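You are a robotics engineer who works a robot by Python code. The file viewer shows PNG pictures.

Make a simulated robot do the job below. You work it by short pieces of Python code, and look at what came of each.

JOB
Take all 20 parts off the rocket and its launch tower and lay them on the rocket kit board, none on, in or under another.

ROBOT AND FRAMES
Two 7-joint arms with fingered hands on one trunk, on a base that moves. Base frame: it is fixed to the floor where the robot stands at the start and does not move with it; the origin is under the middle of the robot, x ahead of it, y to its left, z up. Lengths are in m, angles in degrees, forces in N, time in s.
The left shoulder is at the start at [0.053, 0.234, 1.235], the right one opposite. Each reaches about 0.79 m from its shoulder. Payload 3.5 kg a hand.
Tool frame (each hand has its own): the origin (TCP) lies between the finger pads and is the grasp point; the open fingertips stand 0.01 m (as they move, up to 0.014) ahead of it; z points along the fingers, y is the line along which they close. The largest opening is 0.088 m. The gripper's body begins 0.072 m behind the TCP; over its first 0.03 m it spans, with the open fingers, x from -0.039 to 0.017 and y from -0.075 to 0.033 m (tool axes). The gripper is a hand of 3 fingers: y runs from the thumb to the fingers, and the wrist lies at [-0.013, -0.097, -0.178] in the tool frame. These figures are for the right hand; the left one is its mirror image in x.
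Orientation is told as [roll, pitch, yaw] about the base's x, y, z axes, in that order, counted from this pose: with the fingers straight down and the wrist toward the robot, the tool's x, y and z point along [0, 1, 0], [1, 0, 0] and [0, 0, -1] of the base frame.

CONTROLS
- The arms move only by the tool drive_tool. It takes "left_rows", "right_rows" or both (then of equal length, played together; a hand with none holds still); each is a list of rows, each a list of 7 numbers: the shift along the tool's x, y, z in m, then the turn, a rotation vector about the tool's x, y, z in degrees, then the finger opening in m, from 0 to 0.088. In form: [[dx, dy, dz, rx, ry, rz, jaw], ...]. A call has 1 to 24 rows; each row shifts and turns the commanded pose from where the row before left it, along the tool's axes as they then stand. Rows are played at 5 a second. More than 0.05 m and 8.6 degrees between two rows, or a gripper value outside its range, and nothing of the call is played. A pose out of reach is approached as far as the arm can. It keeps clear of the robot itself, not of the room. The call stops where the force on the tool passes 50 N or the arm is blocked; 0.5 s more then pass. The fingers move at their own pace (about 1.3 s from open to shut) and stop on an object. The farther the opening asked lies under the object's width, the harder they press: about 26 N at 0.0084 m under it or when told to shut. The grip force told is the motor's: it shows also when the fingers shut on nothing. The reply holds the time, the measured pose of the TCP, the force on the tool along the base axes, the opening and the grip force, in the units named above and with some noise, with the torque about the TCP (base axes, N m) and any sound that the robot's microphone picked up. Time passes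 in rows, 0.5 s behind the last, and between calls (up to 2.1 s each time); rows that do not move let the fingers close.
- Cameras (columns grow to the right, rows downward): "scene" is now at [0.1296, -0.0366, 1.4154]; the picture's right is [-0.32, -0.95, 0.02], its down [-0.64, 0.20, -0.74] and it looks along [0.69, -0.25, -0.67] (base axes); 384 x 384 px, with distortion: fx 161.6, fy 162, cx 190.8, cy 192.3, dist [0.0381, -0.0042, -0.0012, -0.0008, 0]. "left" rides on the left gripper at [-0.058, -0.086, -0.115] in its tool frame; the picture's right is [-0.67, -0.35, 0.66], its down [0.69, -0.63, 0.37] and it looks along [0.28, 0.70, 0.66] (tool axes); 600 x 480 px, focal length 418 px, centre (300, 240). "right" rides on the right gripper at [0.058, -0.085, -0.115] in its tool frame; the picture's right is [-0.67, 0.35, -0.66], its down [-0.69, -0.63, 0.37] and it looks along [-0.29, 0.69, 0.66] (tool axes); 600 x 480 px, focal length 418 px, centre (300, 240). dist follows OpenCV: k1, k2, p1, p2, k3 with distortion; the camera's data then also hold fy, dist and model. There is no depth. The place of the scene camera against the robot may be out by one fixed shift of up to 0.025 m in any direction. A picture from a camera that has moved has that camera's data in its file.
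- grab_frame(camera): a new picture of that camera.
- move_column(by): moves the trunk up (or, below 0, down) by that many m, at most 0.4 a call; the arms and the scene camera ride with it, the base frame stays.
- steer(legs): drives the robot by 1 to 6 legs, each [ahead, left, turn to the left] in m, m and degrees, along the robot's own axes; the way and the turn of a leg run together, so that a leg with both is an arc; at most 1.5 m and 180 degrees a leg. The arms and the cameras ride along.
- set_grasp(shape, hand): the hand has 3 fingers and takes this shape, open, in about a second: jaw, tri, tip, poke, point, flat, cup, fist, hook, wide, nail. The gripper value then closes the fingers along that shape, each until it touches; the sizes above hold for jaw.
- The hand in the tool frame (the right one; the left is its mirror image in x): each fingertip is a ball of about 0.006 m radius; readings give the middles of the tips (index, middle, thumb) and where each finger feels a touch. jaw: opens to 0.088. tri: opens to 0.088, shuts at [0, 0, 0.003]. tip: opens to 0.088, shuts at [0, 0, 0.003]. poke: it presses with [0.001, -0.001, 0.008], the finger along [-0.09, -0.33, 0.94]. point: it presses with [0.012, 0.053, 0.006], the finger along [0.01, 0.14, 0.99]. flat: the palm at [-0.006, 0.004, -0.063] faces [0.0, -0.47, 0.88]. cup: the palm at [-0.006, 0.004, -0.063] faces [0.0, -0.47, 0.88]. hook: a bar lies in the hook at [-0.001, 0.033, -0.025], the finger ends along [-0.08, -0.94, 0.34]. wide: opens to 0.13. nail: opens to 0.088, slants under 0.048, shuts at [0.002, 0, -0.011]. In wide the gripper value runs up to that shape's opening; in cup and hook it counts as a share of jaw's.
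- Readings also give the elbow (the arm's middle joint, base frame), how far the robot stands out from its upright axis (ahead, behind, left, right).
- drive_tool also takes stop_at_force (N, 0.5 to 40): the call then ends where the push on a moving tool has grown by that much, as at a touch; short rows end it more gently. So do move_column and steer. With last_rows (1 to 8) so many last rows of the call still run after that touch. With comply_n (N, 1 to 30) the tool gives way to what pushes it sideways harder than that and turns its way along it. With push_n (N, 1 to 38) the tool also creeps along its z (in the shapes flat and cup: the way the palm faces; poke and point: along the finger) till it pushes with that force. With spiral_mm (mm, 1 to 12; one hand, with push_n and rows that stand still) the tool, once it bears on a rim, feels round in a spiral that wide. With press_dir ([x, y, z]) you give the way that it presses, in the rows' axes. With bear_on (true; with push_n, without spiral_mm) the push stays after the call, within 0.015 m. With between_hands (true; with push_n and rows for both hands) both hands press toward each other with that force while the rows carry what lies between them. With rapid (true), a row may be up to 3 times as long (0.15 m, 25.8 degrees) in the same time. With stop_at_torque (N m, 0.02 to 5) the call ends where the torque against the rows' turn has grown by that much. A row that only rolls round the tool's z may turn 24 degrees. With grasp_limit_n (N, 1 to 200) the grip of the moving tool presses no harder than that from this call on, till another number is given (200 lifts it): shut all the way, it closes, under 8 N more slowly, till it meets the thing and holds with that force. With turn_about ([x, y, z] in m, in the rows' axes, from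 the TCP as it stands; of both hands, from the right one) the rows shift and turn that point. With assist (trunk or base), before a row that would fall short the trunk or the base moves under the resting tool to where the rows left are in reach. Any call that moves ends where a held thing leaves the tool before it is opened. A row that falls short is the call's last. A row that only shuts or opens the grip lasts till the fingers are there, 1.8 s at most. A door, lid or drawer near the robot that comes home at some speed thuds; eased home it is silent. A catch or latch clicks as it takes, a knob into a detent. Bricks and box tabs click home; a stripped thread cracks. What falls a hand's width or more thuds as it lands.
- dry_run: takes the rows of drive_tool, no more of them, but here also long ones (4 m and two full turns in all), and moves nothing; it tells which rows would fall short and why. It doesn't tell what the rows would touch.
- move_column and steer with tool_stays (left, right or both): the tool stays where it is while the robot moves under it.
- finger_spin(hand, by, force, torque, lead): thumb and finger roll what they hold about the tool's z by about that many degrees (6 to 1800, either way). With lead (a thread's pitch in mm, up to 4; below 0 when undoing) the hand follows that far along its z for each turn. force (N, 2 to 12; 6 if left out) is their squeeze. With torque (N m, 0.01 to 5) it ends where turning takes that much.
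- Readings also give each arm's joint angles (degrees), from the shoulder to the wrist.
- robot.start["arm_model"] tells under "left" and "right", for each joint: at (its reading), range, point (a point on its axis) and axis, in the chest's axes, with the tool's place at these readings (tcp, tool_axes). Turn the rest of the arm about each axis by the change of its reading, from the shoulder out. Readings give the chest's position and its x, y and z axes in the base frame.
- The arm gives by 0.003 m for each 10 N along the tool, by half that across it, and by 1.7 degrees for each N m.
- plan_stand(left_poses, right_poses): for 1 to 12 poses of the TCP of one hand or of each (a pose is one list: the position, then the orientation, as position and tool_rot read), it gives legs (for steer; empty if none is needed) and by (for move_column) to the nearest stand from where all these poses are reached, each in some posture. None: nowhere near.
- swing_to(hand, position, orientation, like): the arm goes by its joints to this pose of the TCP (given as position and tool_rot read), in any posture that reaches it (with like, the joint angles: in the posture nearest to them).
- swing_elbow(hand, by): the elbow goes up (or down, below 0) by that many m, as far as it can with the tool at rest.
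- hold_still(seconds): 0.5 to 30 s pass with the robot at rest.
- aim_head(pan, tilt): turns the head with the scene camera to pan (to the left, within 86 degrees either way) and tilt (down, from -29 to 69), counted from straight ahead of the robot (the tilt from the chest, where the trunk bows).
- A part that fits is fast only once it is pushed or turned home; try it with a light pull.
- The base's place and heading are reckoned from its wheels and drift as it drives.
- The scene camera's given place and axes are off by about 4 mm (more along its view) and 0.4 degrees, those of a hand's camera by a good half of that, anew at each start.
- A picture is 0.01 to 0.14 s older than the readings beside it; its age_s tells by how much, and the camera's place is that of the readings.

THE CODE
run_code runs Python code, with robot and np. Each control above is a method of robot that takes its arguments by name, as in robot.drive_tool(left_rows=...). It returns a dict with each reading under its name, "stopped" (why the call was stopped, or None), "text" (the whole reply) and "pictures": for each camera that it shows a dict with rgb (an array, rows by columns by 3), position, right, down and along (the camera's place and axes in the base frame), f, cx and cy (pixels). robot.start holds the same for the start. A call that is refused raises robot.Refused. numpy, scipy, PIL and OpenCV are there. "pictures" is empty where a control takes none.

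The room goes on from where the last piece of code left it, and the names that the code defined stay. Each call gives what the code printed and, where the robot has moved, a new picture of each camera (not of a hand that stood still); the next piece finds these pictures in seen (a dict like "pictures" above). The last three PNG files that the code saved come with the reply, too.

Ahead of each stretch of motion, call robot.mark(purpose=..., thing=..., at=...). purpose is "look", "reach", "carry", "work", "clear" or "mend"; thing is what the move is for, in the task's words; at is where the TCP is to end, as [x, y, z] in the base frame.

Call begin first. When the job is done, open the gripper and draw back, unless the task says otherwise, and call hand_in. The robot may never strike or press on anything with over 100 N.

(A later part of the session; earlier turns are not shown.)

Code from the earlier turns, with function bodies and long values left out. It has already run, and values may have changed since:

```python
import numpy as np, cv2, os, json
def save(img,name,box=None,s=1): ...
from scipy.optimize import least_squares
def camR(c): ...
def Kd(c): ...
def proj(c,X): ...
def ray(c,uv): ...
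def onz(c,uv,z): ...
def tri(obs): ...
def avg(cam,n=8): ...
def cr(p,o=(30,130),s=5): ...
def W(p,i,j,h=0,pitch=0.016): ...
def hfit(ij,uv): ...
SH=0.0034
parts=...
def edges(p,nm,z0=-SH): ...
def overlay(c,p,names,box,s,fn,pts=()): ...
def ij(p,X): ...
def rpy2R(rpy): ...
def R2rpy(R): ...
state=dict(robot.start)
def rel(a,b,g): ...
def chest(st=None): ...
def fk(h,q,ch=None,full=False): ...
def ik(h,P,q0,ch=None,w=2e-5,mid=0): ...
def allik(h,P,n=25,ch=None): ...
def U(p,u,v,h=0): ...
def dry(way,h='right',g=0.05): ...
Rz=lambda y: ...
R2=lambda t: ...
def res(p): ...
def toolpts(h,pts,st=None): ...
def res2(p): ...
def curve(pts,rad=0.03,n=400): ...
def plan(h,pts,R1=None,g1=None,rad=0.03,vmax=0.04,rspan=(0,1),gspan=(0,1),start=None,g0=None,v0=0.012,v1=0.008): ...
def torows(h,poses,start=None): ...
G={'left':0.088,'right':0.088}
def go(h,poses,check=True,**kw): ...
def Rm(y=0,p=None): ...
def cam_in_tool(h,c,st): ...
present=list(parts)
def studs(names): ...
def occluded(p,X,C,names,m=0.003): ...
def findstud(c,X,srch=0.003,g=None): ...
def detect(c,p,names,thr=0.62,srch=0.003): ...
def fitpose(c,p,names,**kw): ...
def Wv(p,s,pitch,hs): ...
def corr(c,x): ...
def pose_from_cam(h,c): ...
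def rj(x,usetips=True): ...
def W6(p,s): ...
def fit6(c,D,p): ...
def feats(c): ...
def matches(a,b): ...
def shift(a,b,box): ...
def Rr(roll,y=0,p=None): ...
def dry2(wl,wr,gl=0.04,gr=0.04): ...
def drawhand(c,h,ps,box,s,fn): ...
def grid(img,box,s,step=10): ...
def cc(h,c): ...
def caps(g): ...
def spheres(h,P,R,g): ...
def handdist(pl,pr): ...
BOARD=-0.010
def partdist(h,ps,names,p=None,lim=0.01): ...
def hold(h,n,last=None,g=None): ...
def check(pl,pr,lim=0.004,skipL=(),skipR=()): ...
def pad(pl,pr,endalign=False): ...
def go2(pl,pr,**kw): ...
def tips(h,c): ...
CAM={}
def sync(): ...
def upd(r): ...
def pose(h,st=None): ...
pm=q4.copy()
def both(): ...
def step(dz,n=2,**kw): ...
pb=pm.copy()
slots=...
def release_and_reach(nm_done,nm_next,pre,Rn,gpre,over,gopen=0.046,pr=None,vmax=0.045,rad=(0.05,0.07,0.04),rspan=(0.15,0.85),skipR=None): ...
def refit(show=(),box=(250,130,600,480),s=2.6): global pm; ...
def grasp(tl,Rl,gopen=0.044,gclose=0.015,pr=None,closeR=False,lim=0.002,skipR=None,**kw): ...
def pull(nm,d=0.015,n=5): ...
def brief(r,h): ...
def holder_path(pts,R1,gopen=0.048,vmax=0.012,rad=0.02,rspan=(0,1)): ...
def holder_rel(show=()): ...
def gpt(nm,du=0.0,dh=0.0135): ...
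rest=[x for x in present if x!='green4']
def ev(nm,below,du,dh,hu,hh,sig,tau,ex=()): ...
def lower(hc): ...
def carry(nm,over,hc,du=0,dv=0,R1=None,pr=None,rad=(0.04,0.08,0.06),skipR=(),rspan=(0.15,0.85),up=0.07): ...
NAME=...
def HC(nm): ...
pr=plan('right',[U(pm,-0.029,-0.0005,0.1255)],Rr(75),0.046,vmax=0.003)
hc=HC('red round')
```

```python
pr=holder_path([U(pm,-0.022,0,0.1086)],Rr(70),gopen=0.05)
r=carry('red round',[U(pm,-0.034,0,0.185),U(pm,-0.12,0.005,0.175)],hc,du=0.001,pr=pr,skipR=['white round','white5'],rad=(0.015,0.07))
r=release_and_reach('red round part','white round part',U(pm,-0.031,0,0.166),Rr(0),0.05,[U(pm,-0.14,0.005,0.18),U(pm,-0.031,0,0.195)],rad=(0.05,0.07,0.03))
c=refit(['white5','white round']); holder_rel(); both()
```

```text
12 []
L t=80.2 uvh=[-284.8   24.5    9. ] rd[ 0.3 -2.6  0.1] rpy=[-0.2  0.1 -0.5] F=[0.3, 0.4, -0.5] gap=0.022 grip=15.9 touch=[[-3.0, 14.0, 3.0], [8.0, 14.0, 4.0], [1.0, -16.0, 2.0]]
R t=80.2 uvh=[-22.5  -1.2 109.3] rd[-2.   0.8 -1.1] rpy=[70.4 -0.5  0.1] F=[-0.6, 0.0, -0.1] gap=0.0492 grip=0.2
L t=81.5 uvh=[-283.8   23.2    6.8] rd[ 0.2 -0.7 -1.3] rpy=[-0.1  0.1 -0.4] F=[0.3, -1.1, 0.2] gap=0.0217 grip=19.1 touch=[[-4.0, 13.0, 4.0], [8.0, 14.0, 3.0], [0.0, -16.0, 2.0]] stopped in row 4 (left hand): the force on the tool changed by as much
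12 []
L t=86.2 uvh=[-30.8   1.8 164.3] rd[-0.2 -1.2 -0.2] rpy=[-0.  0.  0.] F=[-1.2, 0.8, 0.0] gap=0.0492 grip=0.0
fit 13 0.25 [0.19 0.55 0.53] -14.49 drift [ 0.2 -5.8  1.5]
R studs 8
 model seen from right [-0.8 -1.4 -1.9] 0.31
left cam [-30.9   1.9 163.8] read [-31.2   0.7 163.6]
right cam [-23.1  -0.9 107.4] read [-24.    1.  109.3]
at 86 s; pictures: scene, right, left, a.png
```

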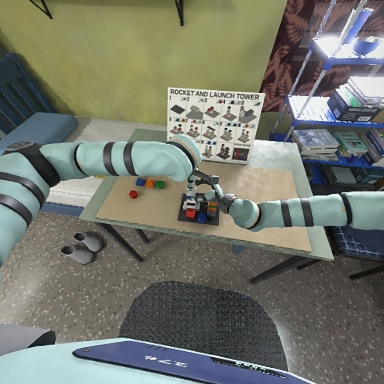

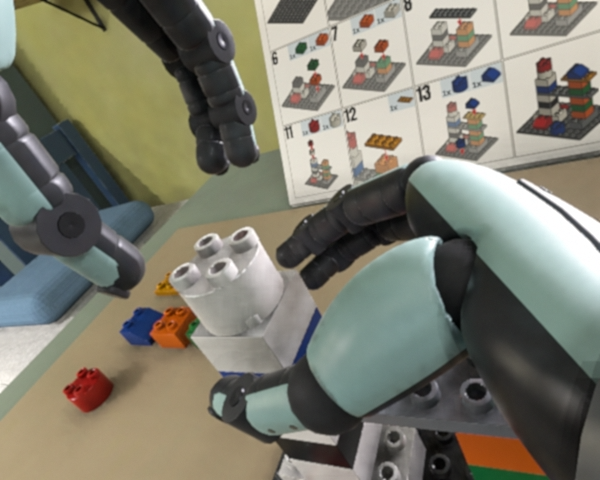

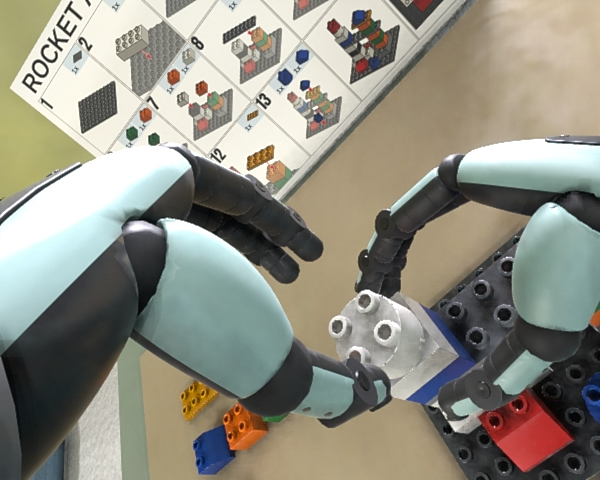

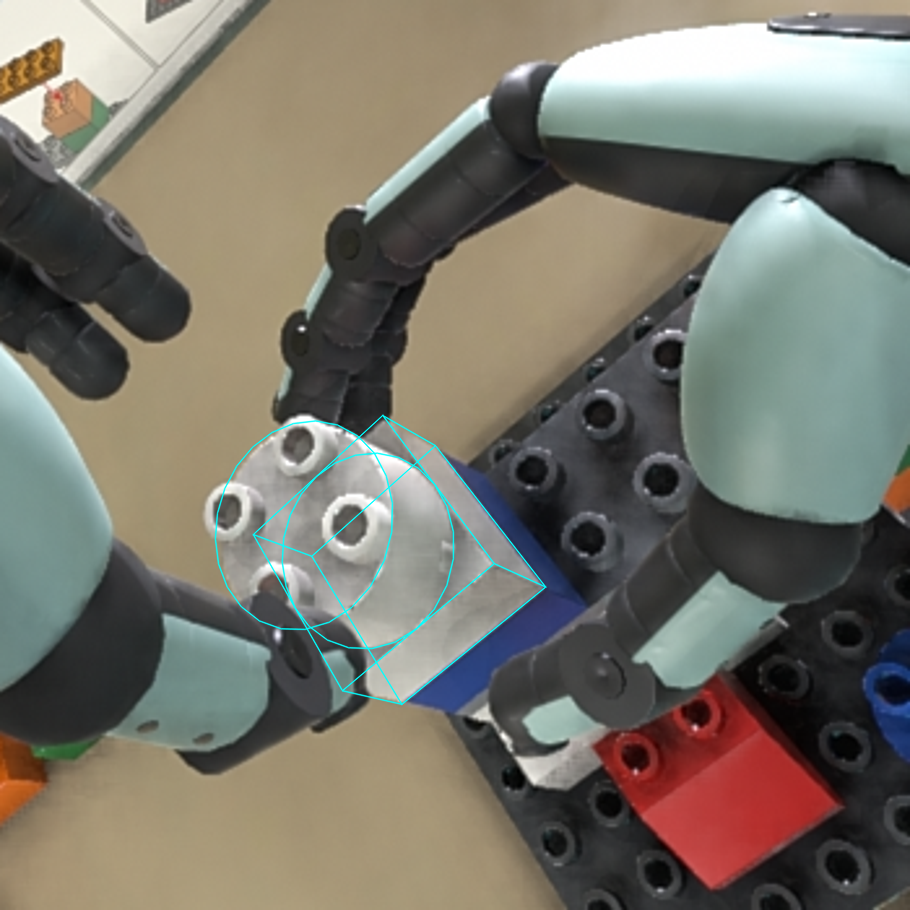

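```python
r=grasp(gpt('white round',0.001,0.0158),Rr(0),closeR=True)
hc=HC('white round')
r=pull('white round part')
```

```text
[]
L t=87.3 uvh=[-30.8  -1.  132.3] rd[-0.4 -0.3  0.3] rpy=[ 0.   0.1 -0.2] F=[0.3, -0.7, 0.9] gap=0.0446 grip=0.2
L t=88.9 uvh=[-30.7  -1.1 132.2] rd[-0.4 -0.3  0.3] rpy=[ 0.1  0.1 -0.1] F=[-0.62, -0.04, 0.0] gap=0.0226 grip=17.6 touch=[[-6.0, 15.0, 2.0], [8.0, 15.0, 1.0], [-0.0, -15.0, 2.0]]
R t=88.9 uvh=[-23.1  -0.6 107.3] rd[-0.9  1.9  1.9] rpy=[70.4 -0.4 -1.2] F=[0.39, -0.02, 0.16] gap=0.0211 grip=20.2 touch=[[6.0, 15.0, 4.0], [-9.0, 15.0, 4.0], [1.0, -17.0, 2.0]]
L t=90.3 uvh=[-30.7  -1.  148.3] rd[-0.8 -1.3  0.7] rpy=[ 0.   0.  -0.1] F=[0.7, 0.2, -0.7] gap=0.0226 grip=16.9 touch=[[-4.0, 15.0, 3.0], [8.0, 14.0, 3.0], [1.0, -14.0, 2.0]] heard: pop
R t=90.3 uvh=[-23.   -1.  107.5] rd[-1.   1.9  2. ] rpy=[70.5 -0.5 -1.2] F=[0.7, 0.5, -0.2] gap=0.0218 grip=20.9 touch=[[5.0, 15.0, 4.0], [-10.0, 15.0, 4.0], [-0.0, -17.0, 3.0]] heard: pop
at 90 s; pictures: scene, right, left, b.png
```

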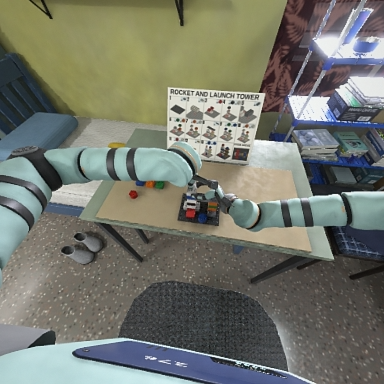

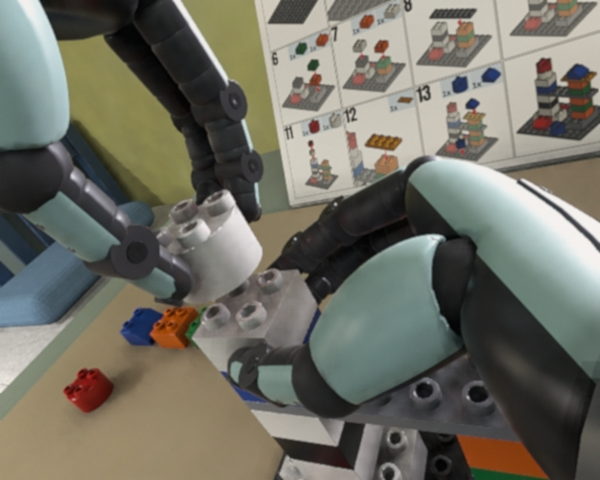

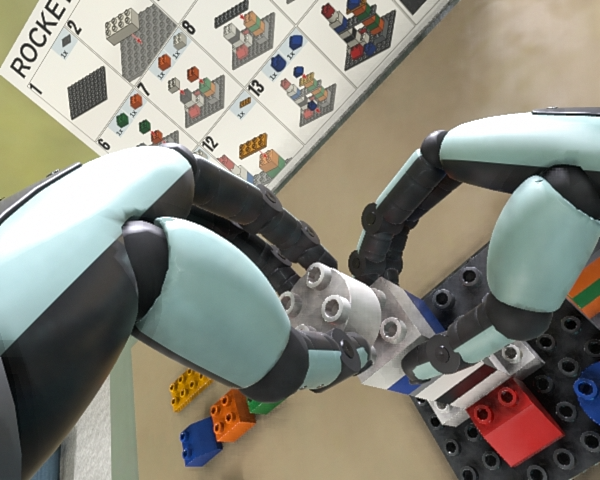

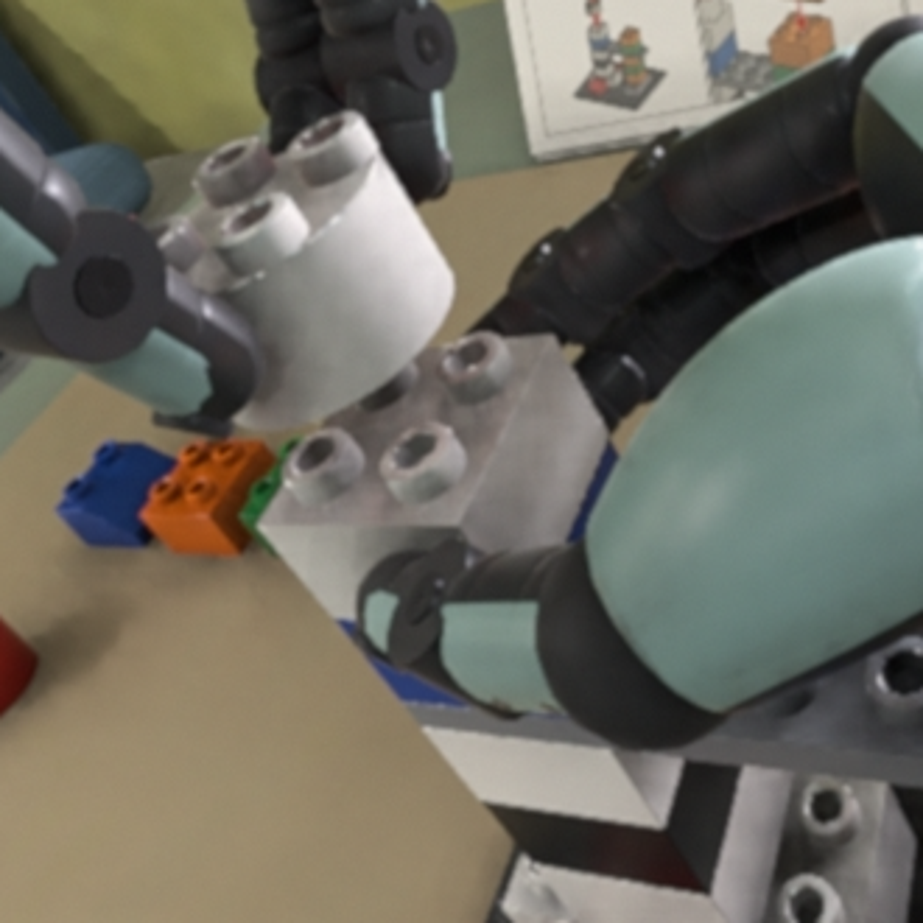

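```python
pr=holder_path([U(pm,-0.023,0,0.0905)],Rr(60),gopen=0.05,vmax=0.008)
r=carry('white round',[U(pm,-0.034,0,0.165),U(pm,-0.11,0.005,0.155)],hc,du=0.001,pr=pr,skipR=['blue','white5'],rad=(0.015,0.06))
def gtilt(nm,sig,du,dtip):
    R=Rr(-sig); return gpt(nm,du,dtip)-R[:,2]*0.003,R
tl,Rl=gtilt('white5',10,-0.004,0.012)
r=release_and_reach('white round part','white brick',tl+[0,0,0.033],Rl,0.05,[U(pm,-0.13,0.005,0.16),tl+[0,0,0.06]],rad=(0.05,0.06,0.03))
c=refit(['white5','blue']); holder_rel(); both()
```

```text
11 []
L t=92.8 uvh=[-233.5   28.5   13.5] rd[ 1.6 -0.7 -1.5] rpy=[-0.  -0.  -1.3] F=[-0.3, -0.6, -0.3] gap=0.0232 grip=17.9 touch=[[-5.0, 15.0, 3.0], [8.0, 15.0, 3.0], [0.0, -15.0, 2.0]]
R t=92.8 uvh=[-23.6  -0.8  90.5] rd[-2.9  0.1 -0.8] rpy=[60.  -0.   0.2] F=[1.0, 0.1, -0.1] gap=0.0494 grip=0.0
L t=94.1 uvh=[-234.    30.     4.8] rd[-0.3 -2.1 -0.3] rpy=[-0.1 -0.1 -1.4] F=[-0.4, -1.0, 1.6] gap=0.0231 grip=21.8 touch=[[-6.0, 15.0, 3.0], [8.0, 15.0, 2.0], [0.0, -15.0, 2.0]] stopped in row 4 (left hand): the force on the tool changed by as much
11 []
L t=98.8 uvh=[-36.   -1.1 148.1] rd[ 0.8 -1.2 -1.8] rpy=[-9.8 -0.  -0.1] F=[0.2, 0.2, 0.0] gap=0.0484 grip=0.1
fit 15 0.07 [-0.09 -1.33  0.42] -15.06 drift [ 0.2 -7.1  1.9]
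R studs 8
 model seen from right [ 1.3 -0.3 -2. ] 0.24
left cam [-35.9  -0.1 147.7] read [-35.1  -1.3 145.9]
right cam [-23.1   0.2  90.1] read [-26.1   0.4  89.3]
at 99 s; pictures: scene, right, left, a.png
```

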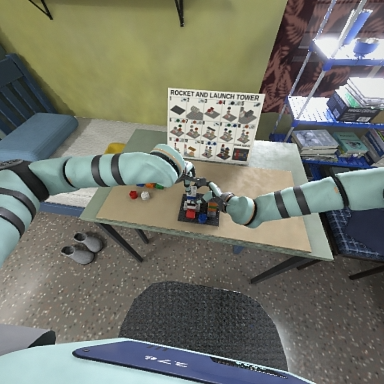

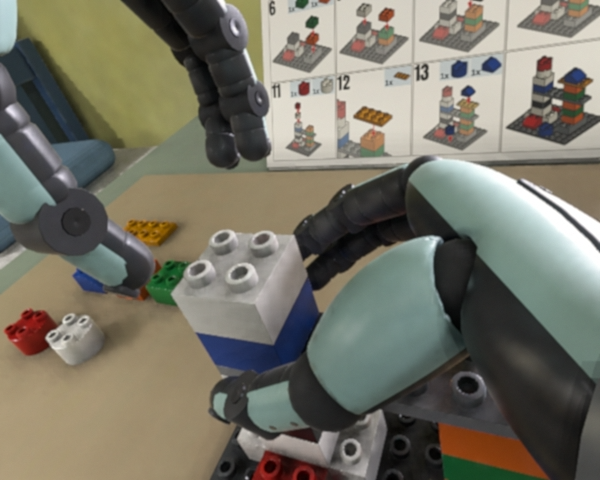

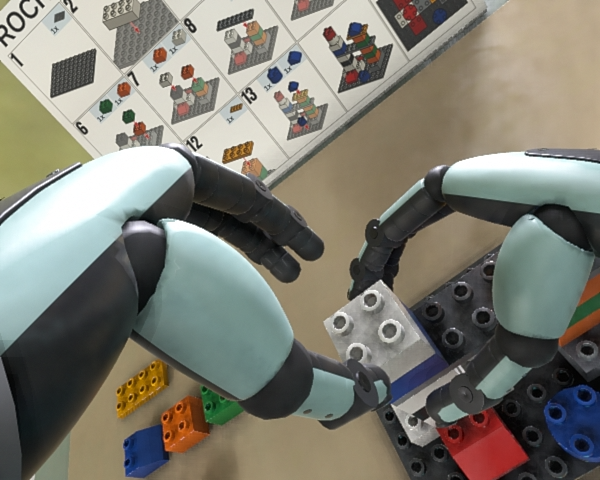

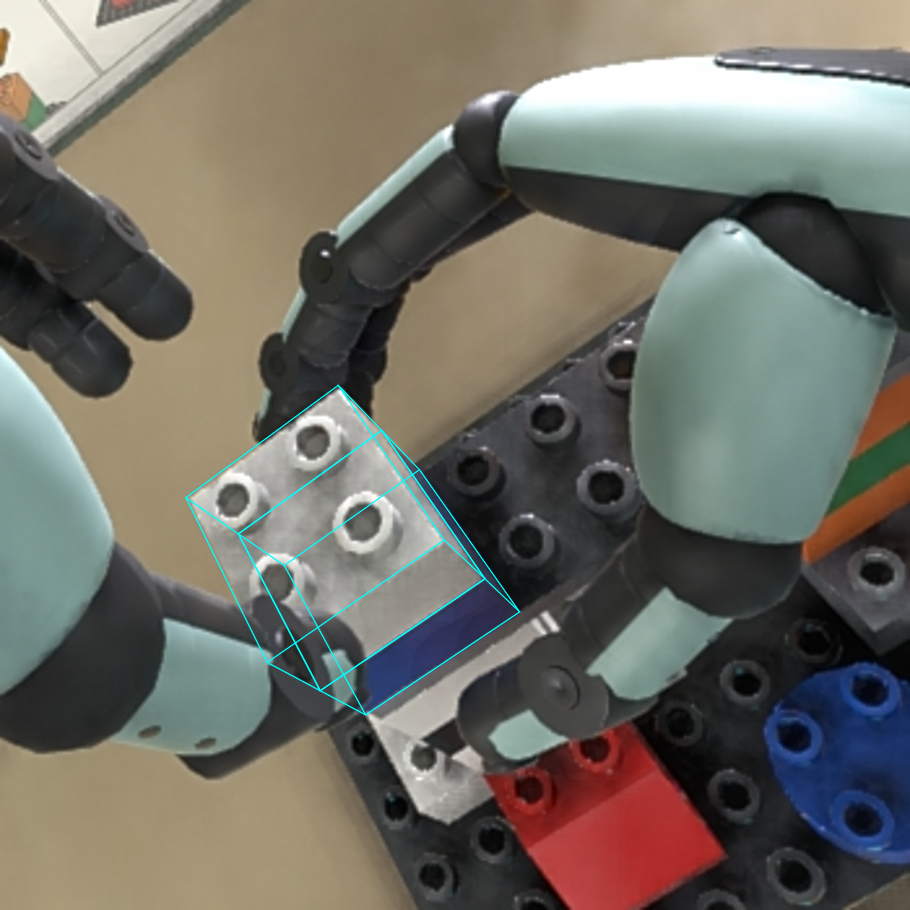

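```python
tl,Rl=gtilt('white5',10,-0.004,0.0125)
r=grasp(tl,Rl,closeR=True)
hc=HC('white5')
r=pull('white brick')
```

```text
[]
L t=100.1 uvh=[-37.1  -0.8 112.9] rd[-0.8  0.   0. ] rpy=[-9.9  0.1 -0. ] F=[-0.3, -0.5, 0.2] gap=0.0444 grip=0.1
L t=101.6 uvh=[-37.1  -0.8 113.2] rd[-0.8  0.1 -0. ] rpy=[-9.9  0.  -0. ] F=[-0.27, -0.02, 0.0] gap=0.0234 grip=25.8 touch=[[-4.0, 16.0, 2.0], [9.0, 16.0, 4.0], [0.0, -16.0, 2.0]]
R t=101.6 uvh=[-23.2   0.2  89.5] rd[-1.9 -0.1 -0.7] rpy=[60.   0.1  0.8] F=[0.44, 0.11, 0.26] gap=0.0208 grip=21.6 touch=[[8.0, 14.0, 4.0], [-11.0, 15.0, 3.0], [1.0, -17.0, 3.0]]
L t=103.1 uvh=[-38.3   0.4 128.4] rd[ 1.  -1.8  0.2] rpy=[-9.8  0.1  0. ] F=[0.1, 0.9, -0.4] gap=0.023 grip=24.6 touch=[[-3.0, 16.0, 3.0], [10.0, 16.0, 2.0], [1.0, -16.0, 3.0]] heard: pop
R t=103.1 uvh=[-23.6   0.6  90.7] rd[-1.4 -0.5 -1.5] rpy=[60.1 -0.1  0.8] F=[-0.1, -0.5, -0.2] gap=0.0215 grip=19.6 touch=[[5.0, 14.0, 3.0], [-9.0, 14.0, 3.0], [-0.0, -17.0, 3.0]] heard: pop
at 103 s; pictures: scene, right, left, b.png
```

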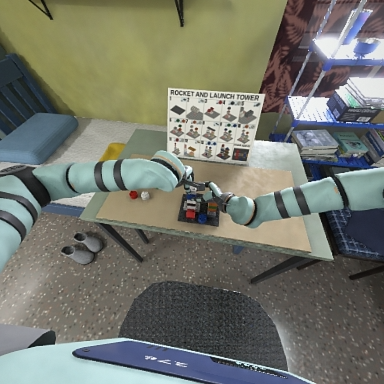

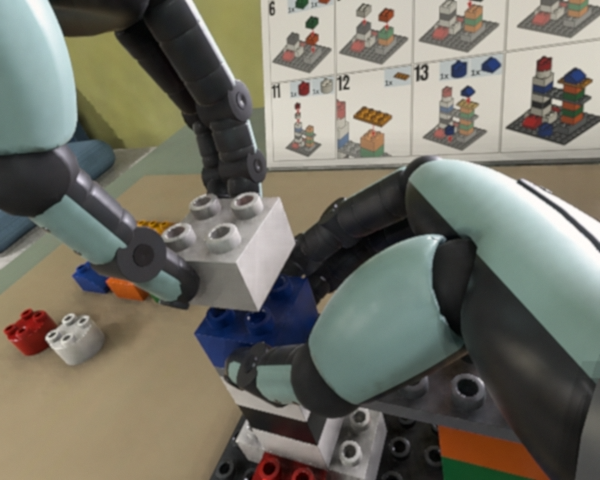

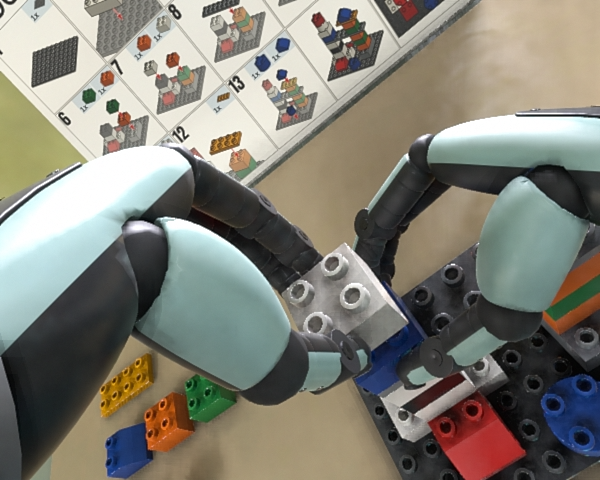

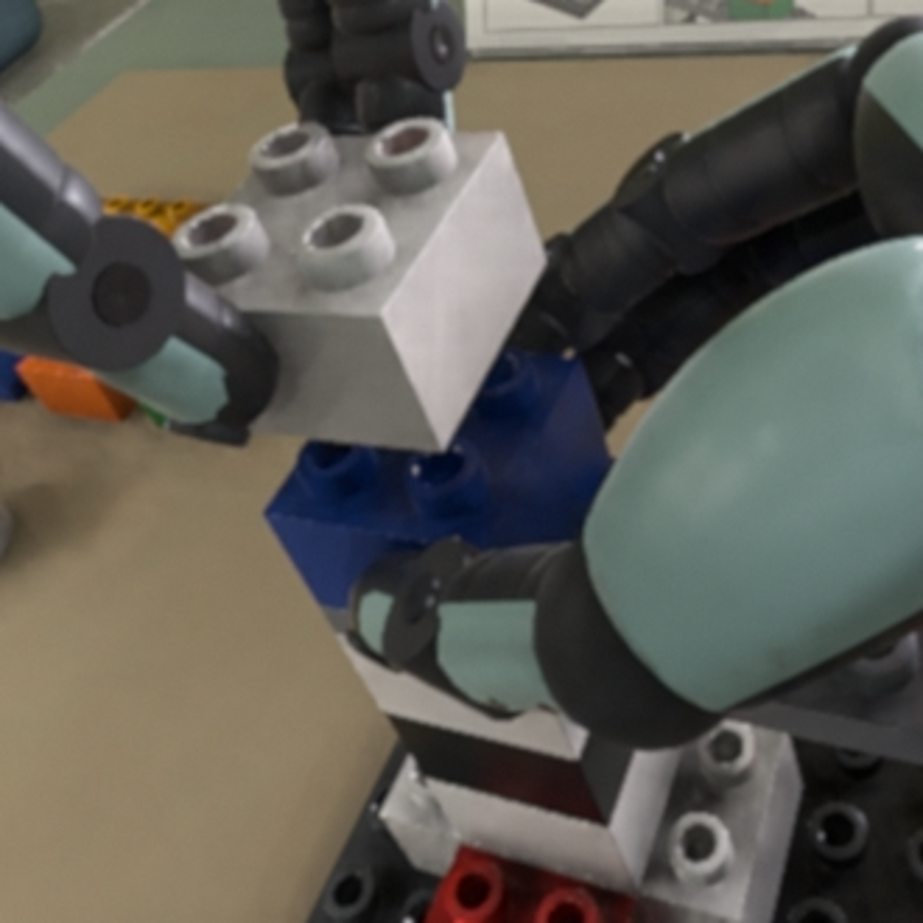

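```python
rest=[x for x in present if x!='white5']
for sig,tau,hu,hh in ((20,42,-0.021,0.0748),(22,45,-0.021,0.0755),(25,48,-0.021,0.0758),(15,40,-0.012,0.0755),(15,38,-0.008,0.077)): ev('blue','grey plate',-0.004,0.015,hu,hh,sig,tau)
t=dry([(U(pm,-0.021,0,0.0755),Rr(45))],'right'); print(t,state['right_joint angles'],ij(pm,state['right_elbow']))
```

```text
blue sig 20 tau 42 {'Lcam-Rcam': 14.8, 'Lfing-Rfing': 2.5, 'Lthumb-Rthumb': 8.6} {} {}
blue sig 22 tau 45 {'Lcam-Rcam': 11.7, 'Lfing-Rfing': 2.0, 'Lthumb-Rthumb': 7.9} {} {}
blue sig 25 tau 48 {'Lcam-Rcam': 11.1, 'Lfing-Rfing': 1.5, 'Lthumb-Rthumb': 7.4} {} {}
blue sig 15 tau 40 {'Lcam-Rcam': 15.9, 'Lfing-Rfing': 8.1, 'Lthumb-Rthumb': 14.9} {} {}
blue sig 15 tau 38 {'Lfing-Rfing': 9.8, 'Lthumb-Rthumb': 17.2} {} {}
every row is in reach [80.3, 36.0, -110.5, 102.8, -17.8, -44.7, -155.8] [ 0.3576 -0.1189  0.3524]
at 103 s; pictures: scene
```

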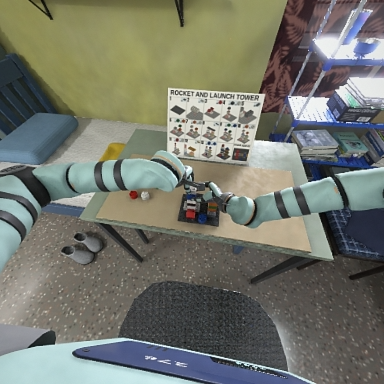

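```python
pr=holder_path([U(pm,-0.022,0,0.0735)],Rr(48),gopen=0.05,vmax=0.006,rspan=(0,0.7))
r=carry('white5',[U(pm,-0.04,0,0.145),U(pm,-0.11,0.005,0.138)],hc,du=-0.004,R1=Rr(-10,p=pb),pr=pr,skipR=['blue','grey plate','white3'],rad=(0.015,0.05))
tl,Rl=gtilt('blue',20,-0.004,0.0125)
r=release_and_reach('white brick','blue brick',tl+[0,0,0.033],Rl,0.05,[U(pm,-0.12,0.005,0.145),tl+[0,0,0.055]],rad=(0.05,0.05,0.03))
c=refit(['blue','grey plate']); holder_rel(); both()
```

```text
9 []
L t=105.1 uvh=[-187.3   26.2   11.2] rd[-0.2 -1.5 -0. ] rpy=[-10.2   0.1  -0.8] F=[-0.1, -0.2, -0.5] gap=0.023 grip=25.3 touch=[[-3.0, 16.0, 3.0], [10.0, 16.0, 3.0], [2.0, -16.0, 2.0]]
R t=105.1 uvh=[-24.7   1.5  72.1] rd[-0.6 -1.9  0.6] rpy=[47.9 -0.1  0.1] F=[0.3, 0.7, 0.8] gap=0.0491 grip=0.1
L t=106.4 uvh=[-187.    25.7    4.4] rd[-0.3 -1.  -1.7] rpy=[-10.2   0.1  -0.7] F=[0.0, 0.8, -0.2] gap=0.023 grip=24.9 touch=[[-3.0, 16.0, 4.0], [10.0, 16.0, 3.0], [2.0, -16.0, 3.0]] stopped in row 4 (left hand): the force on the tool changed by as much
10 []
L t=110.1 uvh=[-37.1  -1.1 126.9] rd[ 1.4 -0.7  1. ] rpy=[-20.   -0.1  -0.2] F=[0.0, 0.0, -0.1] gap=0.049 grip=0.1
fit 16 0.22 [-0.26 -1.06 -1.68] -15.27 drift [-0.1 -8.2  0.2]
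R studs 10
 model seen from right [-0.1  1.1 -1.8] 0.39
left cam [-36.8  -0.2 128.6] read [-35.5  -0.9 129.6]
right cam [-24.    2.3  73.8] read [-24.6   0.5  74.5]
at 110 s; pictures: scene, right, left, a.png
```

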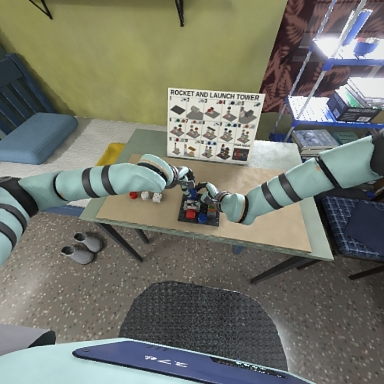

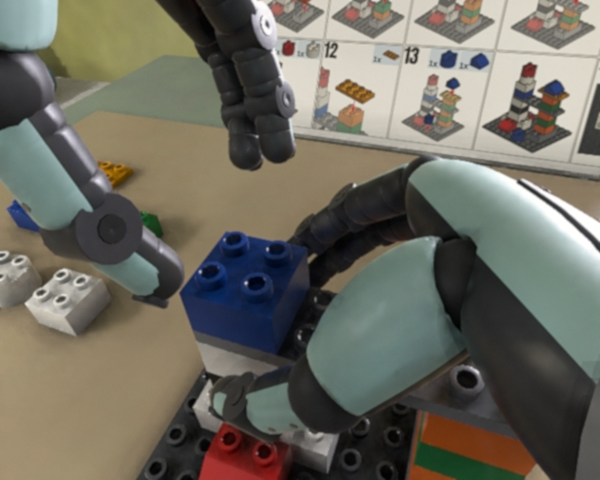

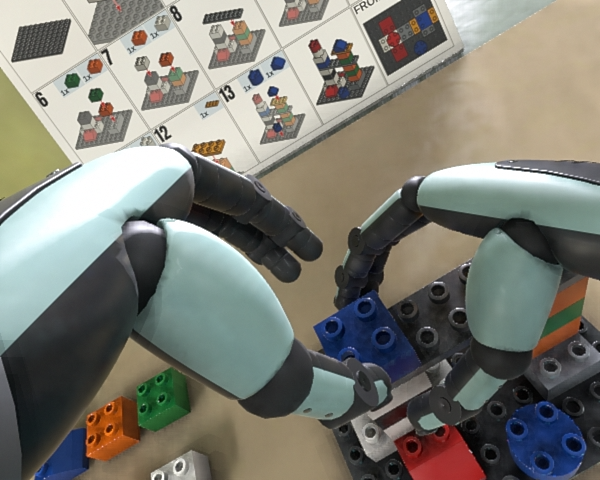

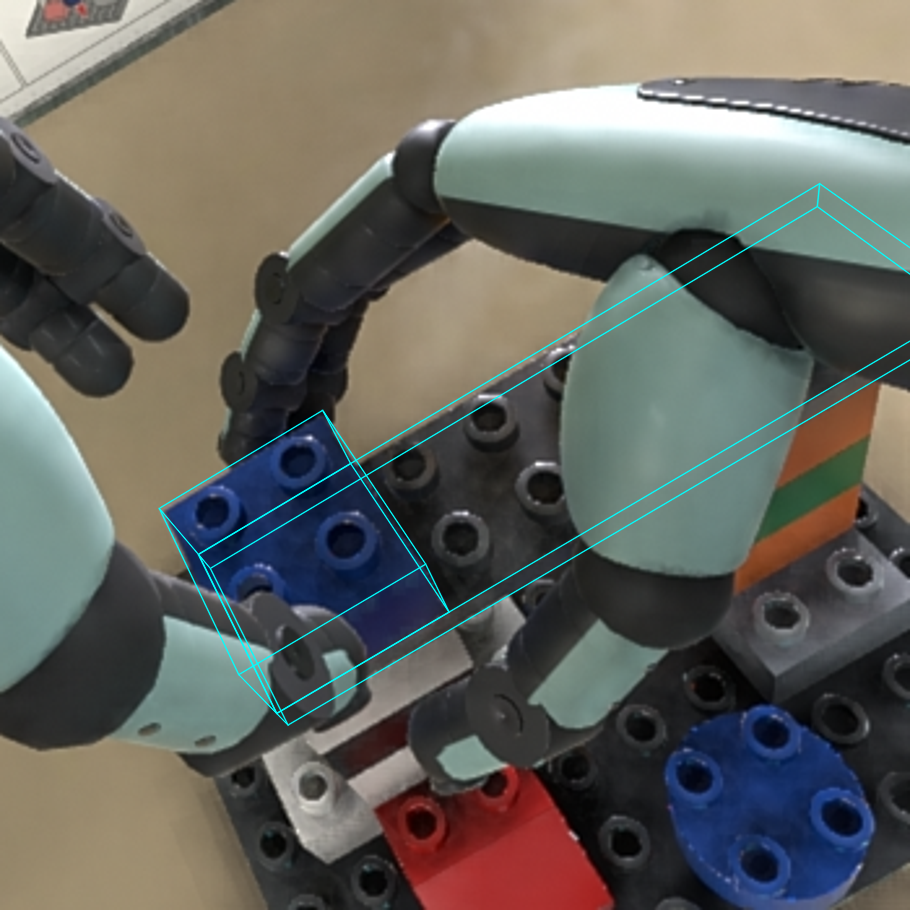

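```python
def holder_off():
    c,_=avg('right',3); c=cc('right',c); D=detect(c,pm,present,thr=0.5,srch=0.006)
    if len(D)<3: print('R: few studs'); return np.zeros(3)
    f=least_squares(lambda x:np.r_[np.concatenate([proj(c,W(np.r_[x,pm[3]],*s))[0]-uv for s,uv in D]),(x-pm[:3])/0.002*.4],pm[:3],loss='soft_l1',f_scale=0.5,x_scale=1e-3)
    o=f.x-pm[:3]; print('R studs',len(D),'off',(ij(pm,f.x)*1000).round(1),'hand',(ij(pm,pose('right')[0]-o)*1000).round(1)); return o
o=holder_off()
pr=plan('right',[U(pm,-0.0215,0,0.0733)+o],Rr(48),0.046,vmax=0.003)
tl,Rl=gtilt('blue',20,-0.005,0.0128)
r=grasp(tl,Rl,pr=pr,closeR=True)
hc=HC('blue')
r=pull('blue brick')
```

```text
R studs 10 off [-0.1  1.1 -1.8] hand [-23.8   1.3  75.7]
[]
L t=111.3 uvh=[-38.6   0.3  95. ] rd[ 1.4 -0.6  0.3] rpy=[-20.   -0.1  -0.1] F=[-0.5, -0.5, -0.1] gap=0.0441 grip=0.0
R t=111.3 uvh=[-21.3   0.6  73. ] rd[-1.   0.9 -1. ] rpy=[48.  -0.2  0.3] F=[1.2, 0.1, -0.5] gap=0.0459 grip=0.1
L t=112.6 uvh=[-38.3   0.6  95.5] rd[ 1.8 -1.9 -1.9] rpy=[-20.   -0.3  -0.3] F=[0.18, -0.66, 0.21] gap=0.0216 grip=25.0 touch=[[-1.0, 15.0, 3.0], [10.0, 14.0, 3.0], [1.0, -16.0, 2.0]]
R t=112.6 uvh=[-22.   -0.3  73.5] rd[-0.8  1.6 -1.5] rpy=[47.9 -0.1 -0. ] F=[-0.29, 0.52, 0.27] gap=0.0219 grip=25.3 touch=[[5.0, 14.0, 2.0], [-10.0, 14.0, 4.0], [-0.0, -18.0, 2.0]]
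L t=113.9 uvh=[-38.8   1.3 111.5] rd[ 1.  -1.5 -0.2] rpy=[-20.1  -0.2  -0.1] F=[0.5, 0.5, -0.3] gap=0.0213 grip=18.5 touch=[[-5.0, 16.0, 5.0], [8.0, 16.0, 5.0], [1.0, -17.0, 3.0]] heard: pop
R t=113.9 uvh=[-21.3   1.1  72.9] rd[-0.7  0.6 -1.1] rpy=[47.9 -0.  -0.2] F=[0.5, 0.8, 0.5] gap=0.022 grip=22.0 touch=[[4.0, 14.0, 4.0], [-9.0, 14.0, 4.0], [1.0, -17.0, 2.0]] heard: pop
at 114 s; pictures: scene, right, left, b.png
```

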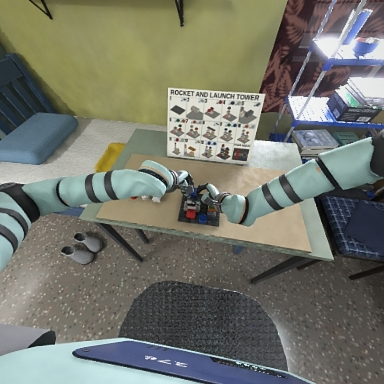

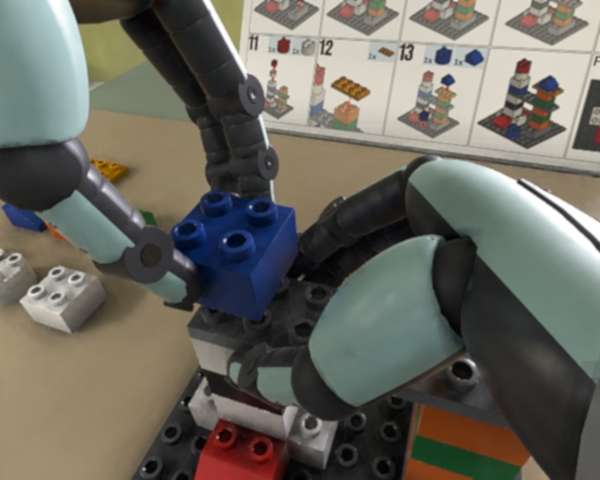

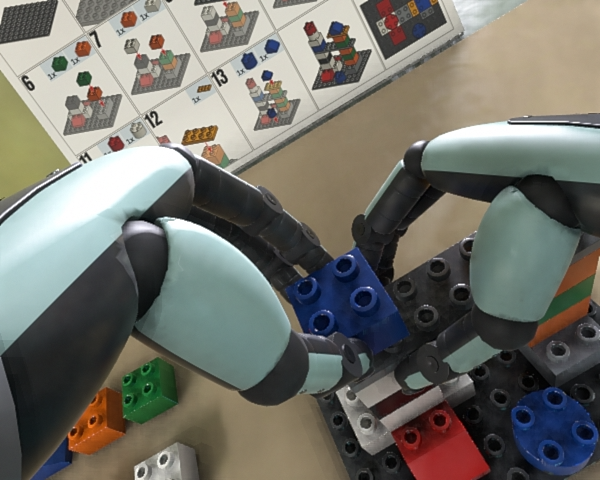

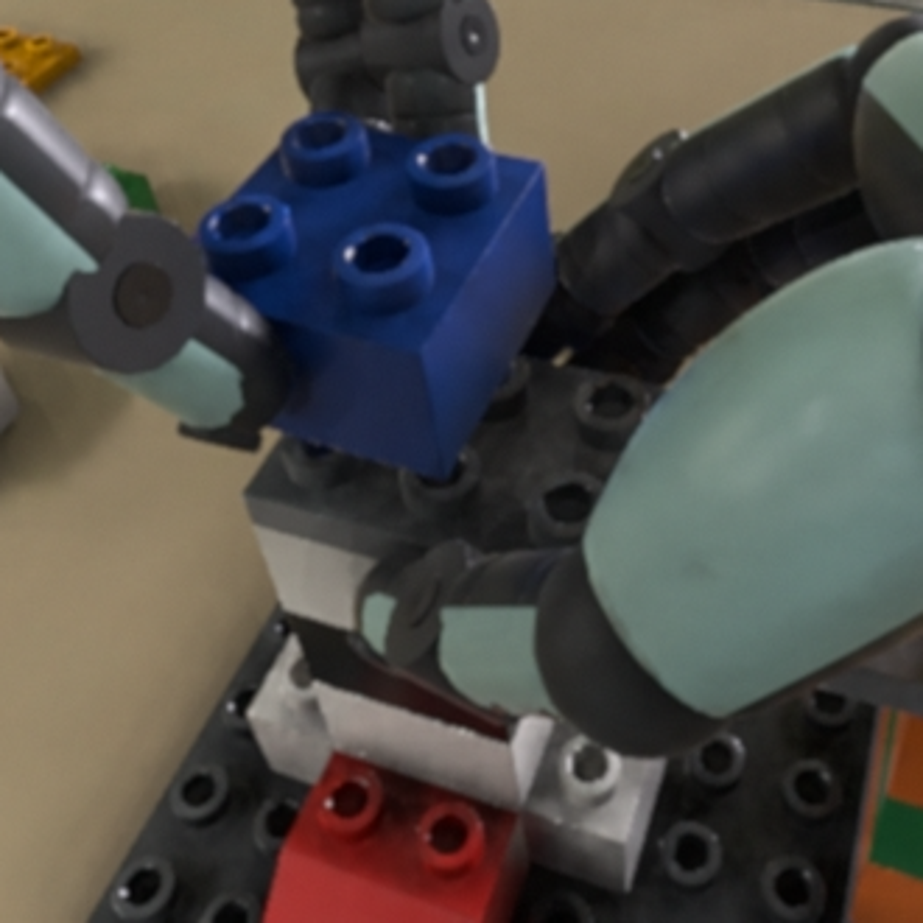

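```python
pr=holder_path([U(pm,0.03,0,0.08),U(pm,0.056,0,0.0625)],Rr(75),gopen=0.054,vmax=0.012,rspan=(0.3,1))
r=carry('blue',[U(pm,-0.042,0,0.126),U(pm,-0.12,-0.02,0.12)],hc+0.001,du=-0.005,R1=Rr(-20,p=pb),pr=pr,skipR=['white3'],rad=(0.015,0.06))
tl=U(pm,0.026,0,0.0766+0.0035)
r=release_and_reach('blue brick','grey plate',tl+[0,0,0.032],Rr(0),0.05,[U(pm,-0.12,-0.02,0.13),tl+[0,0,0.058]],rad=(0.05,0.07,0.03))
c=refit(['orange3','grey plate']); o=holder_off(); both()
```

```text
11 []
L t=116.5 uvh=[-288.6  -40.7   12.6] rd[-0.7 -1.3  0.4] rpy=[-20.2   0.2  -0.7] F=[0.5, 0.4, 1.0] gap=0.0213 grip=18.6 touch=[[-5.0, 15.0, 4.0], [10.0, 15.0, 4.0], [1.0, -17.0, 3.0]]
R t=116.5 uvh=[56.5 -1.3 62.6] rd[-3.4 -0.9 -1.7] rpy=[74.8  0.2  0.1] F=[0.5, -0.9, -0.9] gap=0.054 grip=0.1
L t=117.9 uvh=[-290.2  -41.2    6.5] rd[-0.5  0.3 -1.7] rpy=[-20.3   0.2  -0.6] F=[0.5, -0.8, 0.8] gap=0.0215 grip=20.0 touch=[[-6.0, 14.0, 2.0], [9.0, 14.0, 3.0], [-1.0, -18.0, 3.0]] stopped in row 5 (left hand): the force on the tool changed by as much
13 []
L t=122.4 uvh=[ 27.4  -1.1 112.4] rd[-0.1 -0.1 -2.3] rpy=[ 0.3 -0.2 -0. ] F=[1.3, 1.1, -0.2] gap=0.05 grip=0.2
fit 17 0.1 [ 0.77 -0.97  2.61] -14.85 drift [ 0.7 -9.1  2.9]
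R studs 19 off [ 1.5 -0.6 -1.4] hand [55.  -0.6 61.3]
left cam [ 26.7  -0.4 109.7] read [ 26.6  -0.5 107.5]
right cam [56.5 -1.3 59.9] read [53.9 -2.3 58.3]
at 122 s; pictures: scene, right, left, a.png
```

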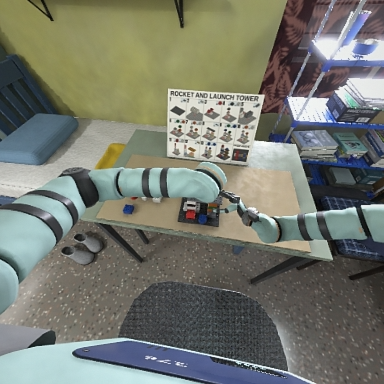

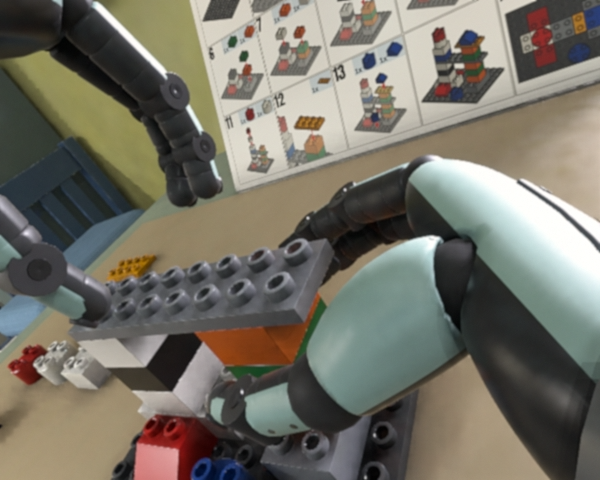

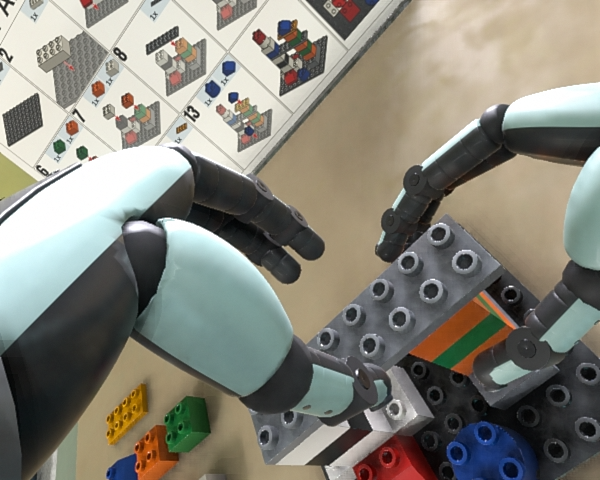

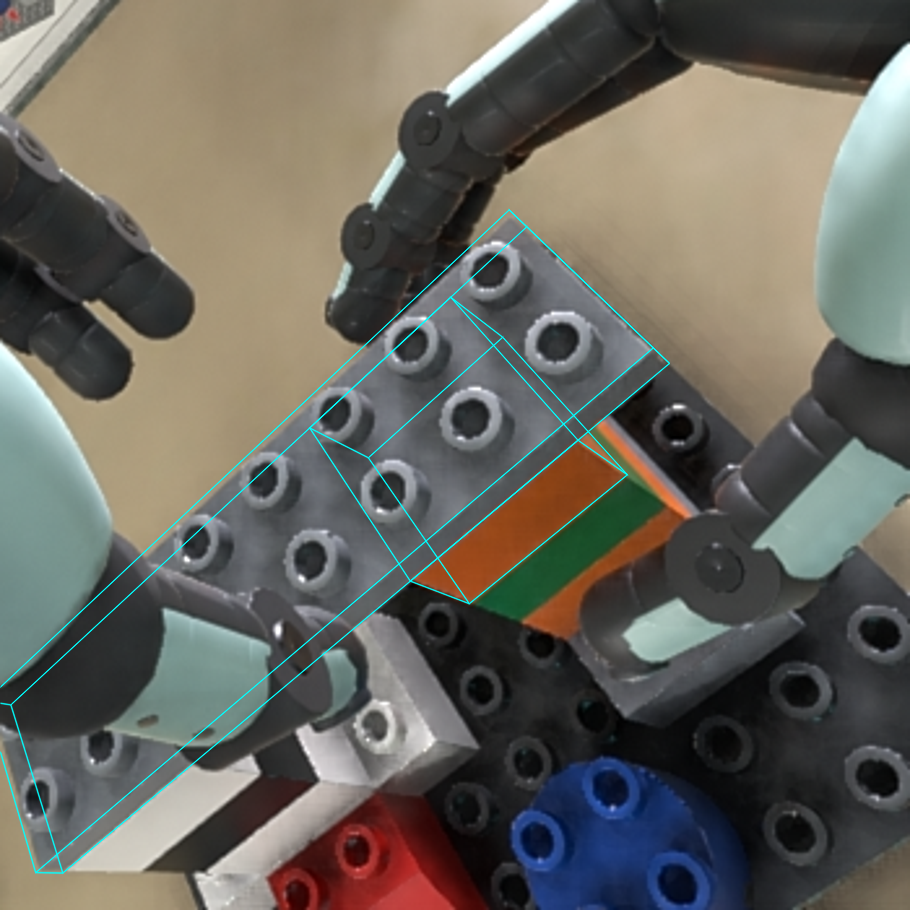

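```python
r=grasp(U(pm,0.026,0,0.0766+0.0038),Rr(0),closeR=True)
P,R=pose('left'); robot.mark(purpose='work',thing='grey plate: pull it off',at=list(P+[0,0,0.016]))
def lstep(du,dh,n=3,rot=0):
    P,R=pose('left'); v=R.T@(U(pm,du,0,dh)-U(pm,0,0,0))/n
    r=upd(robot.drive_tool(left_rows=[list(v)+[0,rot/n,0,G['left']]]*n)); brief(r,'left'); brief(r,'right'); print(r['left_moment'],r['right_moment'])
    save(CAM['right']['rgb'],'b.png',(40,150,430,480),2.6); return r
r=lstep(0.0008,0.0075,4)
```

```text
[]
L t=124.0 uvh=[27.4  2.  78.8] rd[ 0.5 -2.3 -2.4] rpy=[-0.2 -0.2  0. ] F=[1.3, -0.7, 0.0] gap=0.0427 grip=0.1
L t=125.5 uvh=[27.3  1.5 78.9] rd[ 0.5 -2.2 -2.3] rpy=[-0.2 -0.2  0. ] F=[-1.19, 0.11, 0.27] gap=0.0239 grip=26.2 touch=[[-6.0, 15.0, 4.0], [10.0, 16.0, 3.0], [1.0, -16.0, 1.0]]
R t=125.5 uvh=[56.2  0.  58.7] rd[-2.  -1.9 -0.8] rpy=[74.8  0.4 -0.5] F=[1.02, -0.21, 0.06] gap=0.0219 grip=24.9 touch=[[8.0, 15.0, 3.0], [-10.0, 15.0, 4.0], [-0.0, -15.0, 1.0]]
L t=126.8 uvh=[26.3 -0.3 82.3] rd[ 0.6 -1.4  0.4] rpy=[-0.1 -0.1  0. ] F=[-1.0, -1.2, -6.0] gap=0.0239 grip=25.8 touch=[[-7.0, 16.0, 3.0], [10.0, 16.0, 3.0], [0.0, -16.0, 2.0]]
R t=126.8 uvh=[55.9  0.1 61.3] rd[-1.5 -1.2 -0.6] rpy=[74.9  0.1 -0.5] F=[1.1, 1.0, 5.5] gap=0.0217 grip=20.5 touch=[[7.0, 15.0, 2.0], [-9.0, 14.0, 4.0], [1.0, -17.0, 2.0]]
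[-0.01, 0.03, 0.06] [0.06, -0.08, -0.03]
at 127 s; pictures: scene, right, left, b.png
```

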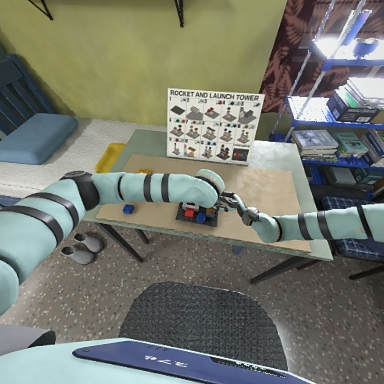

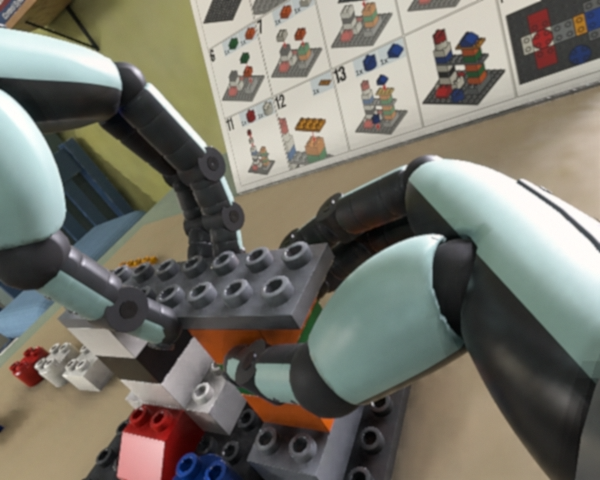

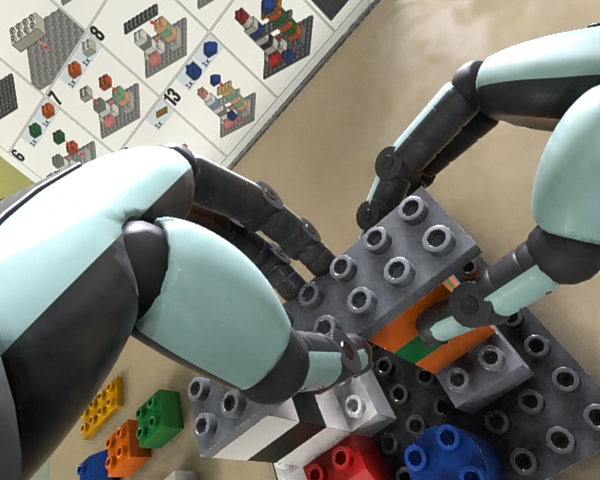

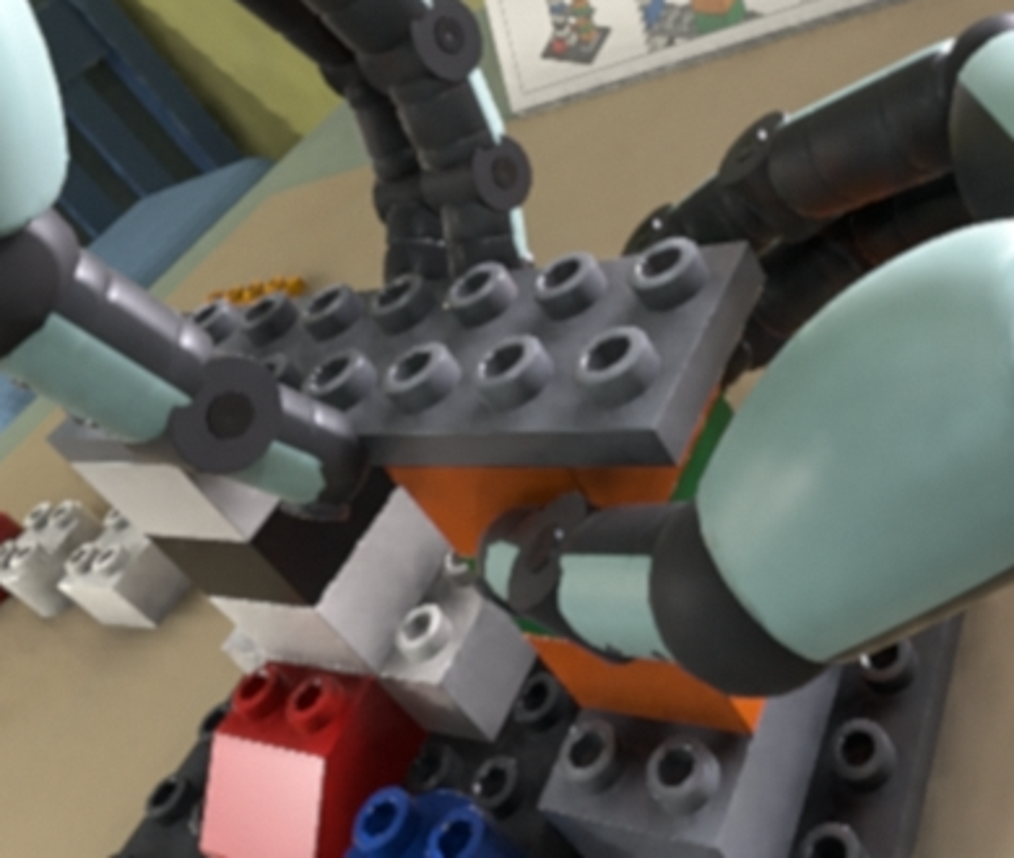

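```python
r=lstep(0.0005,0.0045,3)
```

```text
L t=128.3 uvh=[25.6  1.3 90.2] rd[ 0.9 -1.2  1. ] rpy=[-0.  -0.   0.1] F=[0.5, 0.7, -0.3] gap=0.0123 grip=17.9 stopped in row 3 (left hand): the held thing left the tool; the comman
R t=128.3 uvh=[56.5 -0.5 59.4] rd[-2.7 -0.8 -1.2] rpy=[74.9  0.2 -0.3] F=[0.2, -0.4, -0.6] gap=0.0217 grip=20.7 touch=[[5.0, 15.0, 3.0], [-9.0, 15.0, 3.0], [0.0, -17.0, 1.0]] stopped in row 3 (left hand): the held thing left the tool; the comman
[0.0, -0.01, -0.02] [-0.01, 0.02, -0.02]
at 128 s; pictures: scene, left, b.png
```

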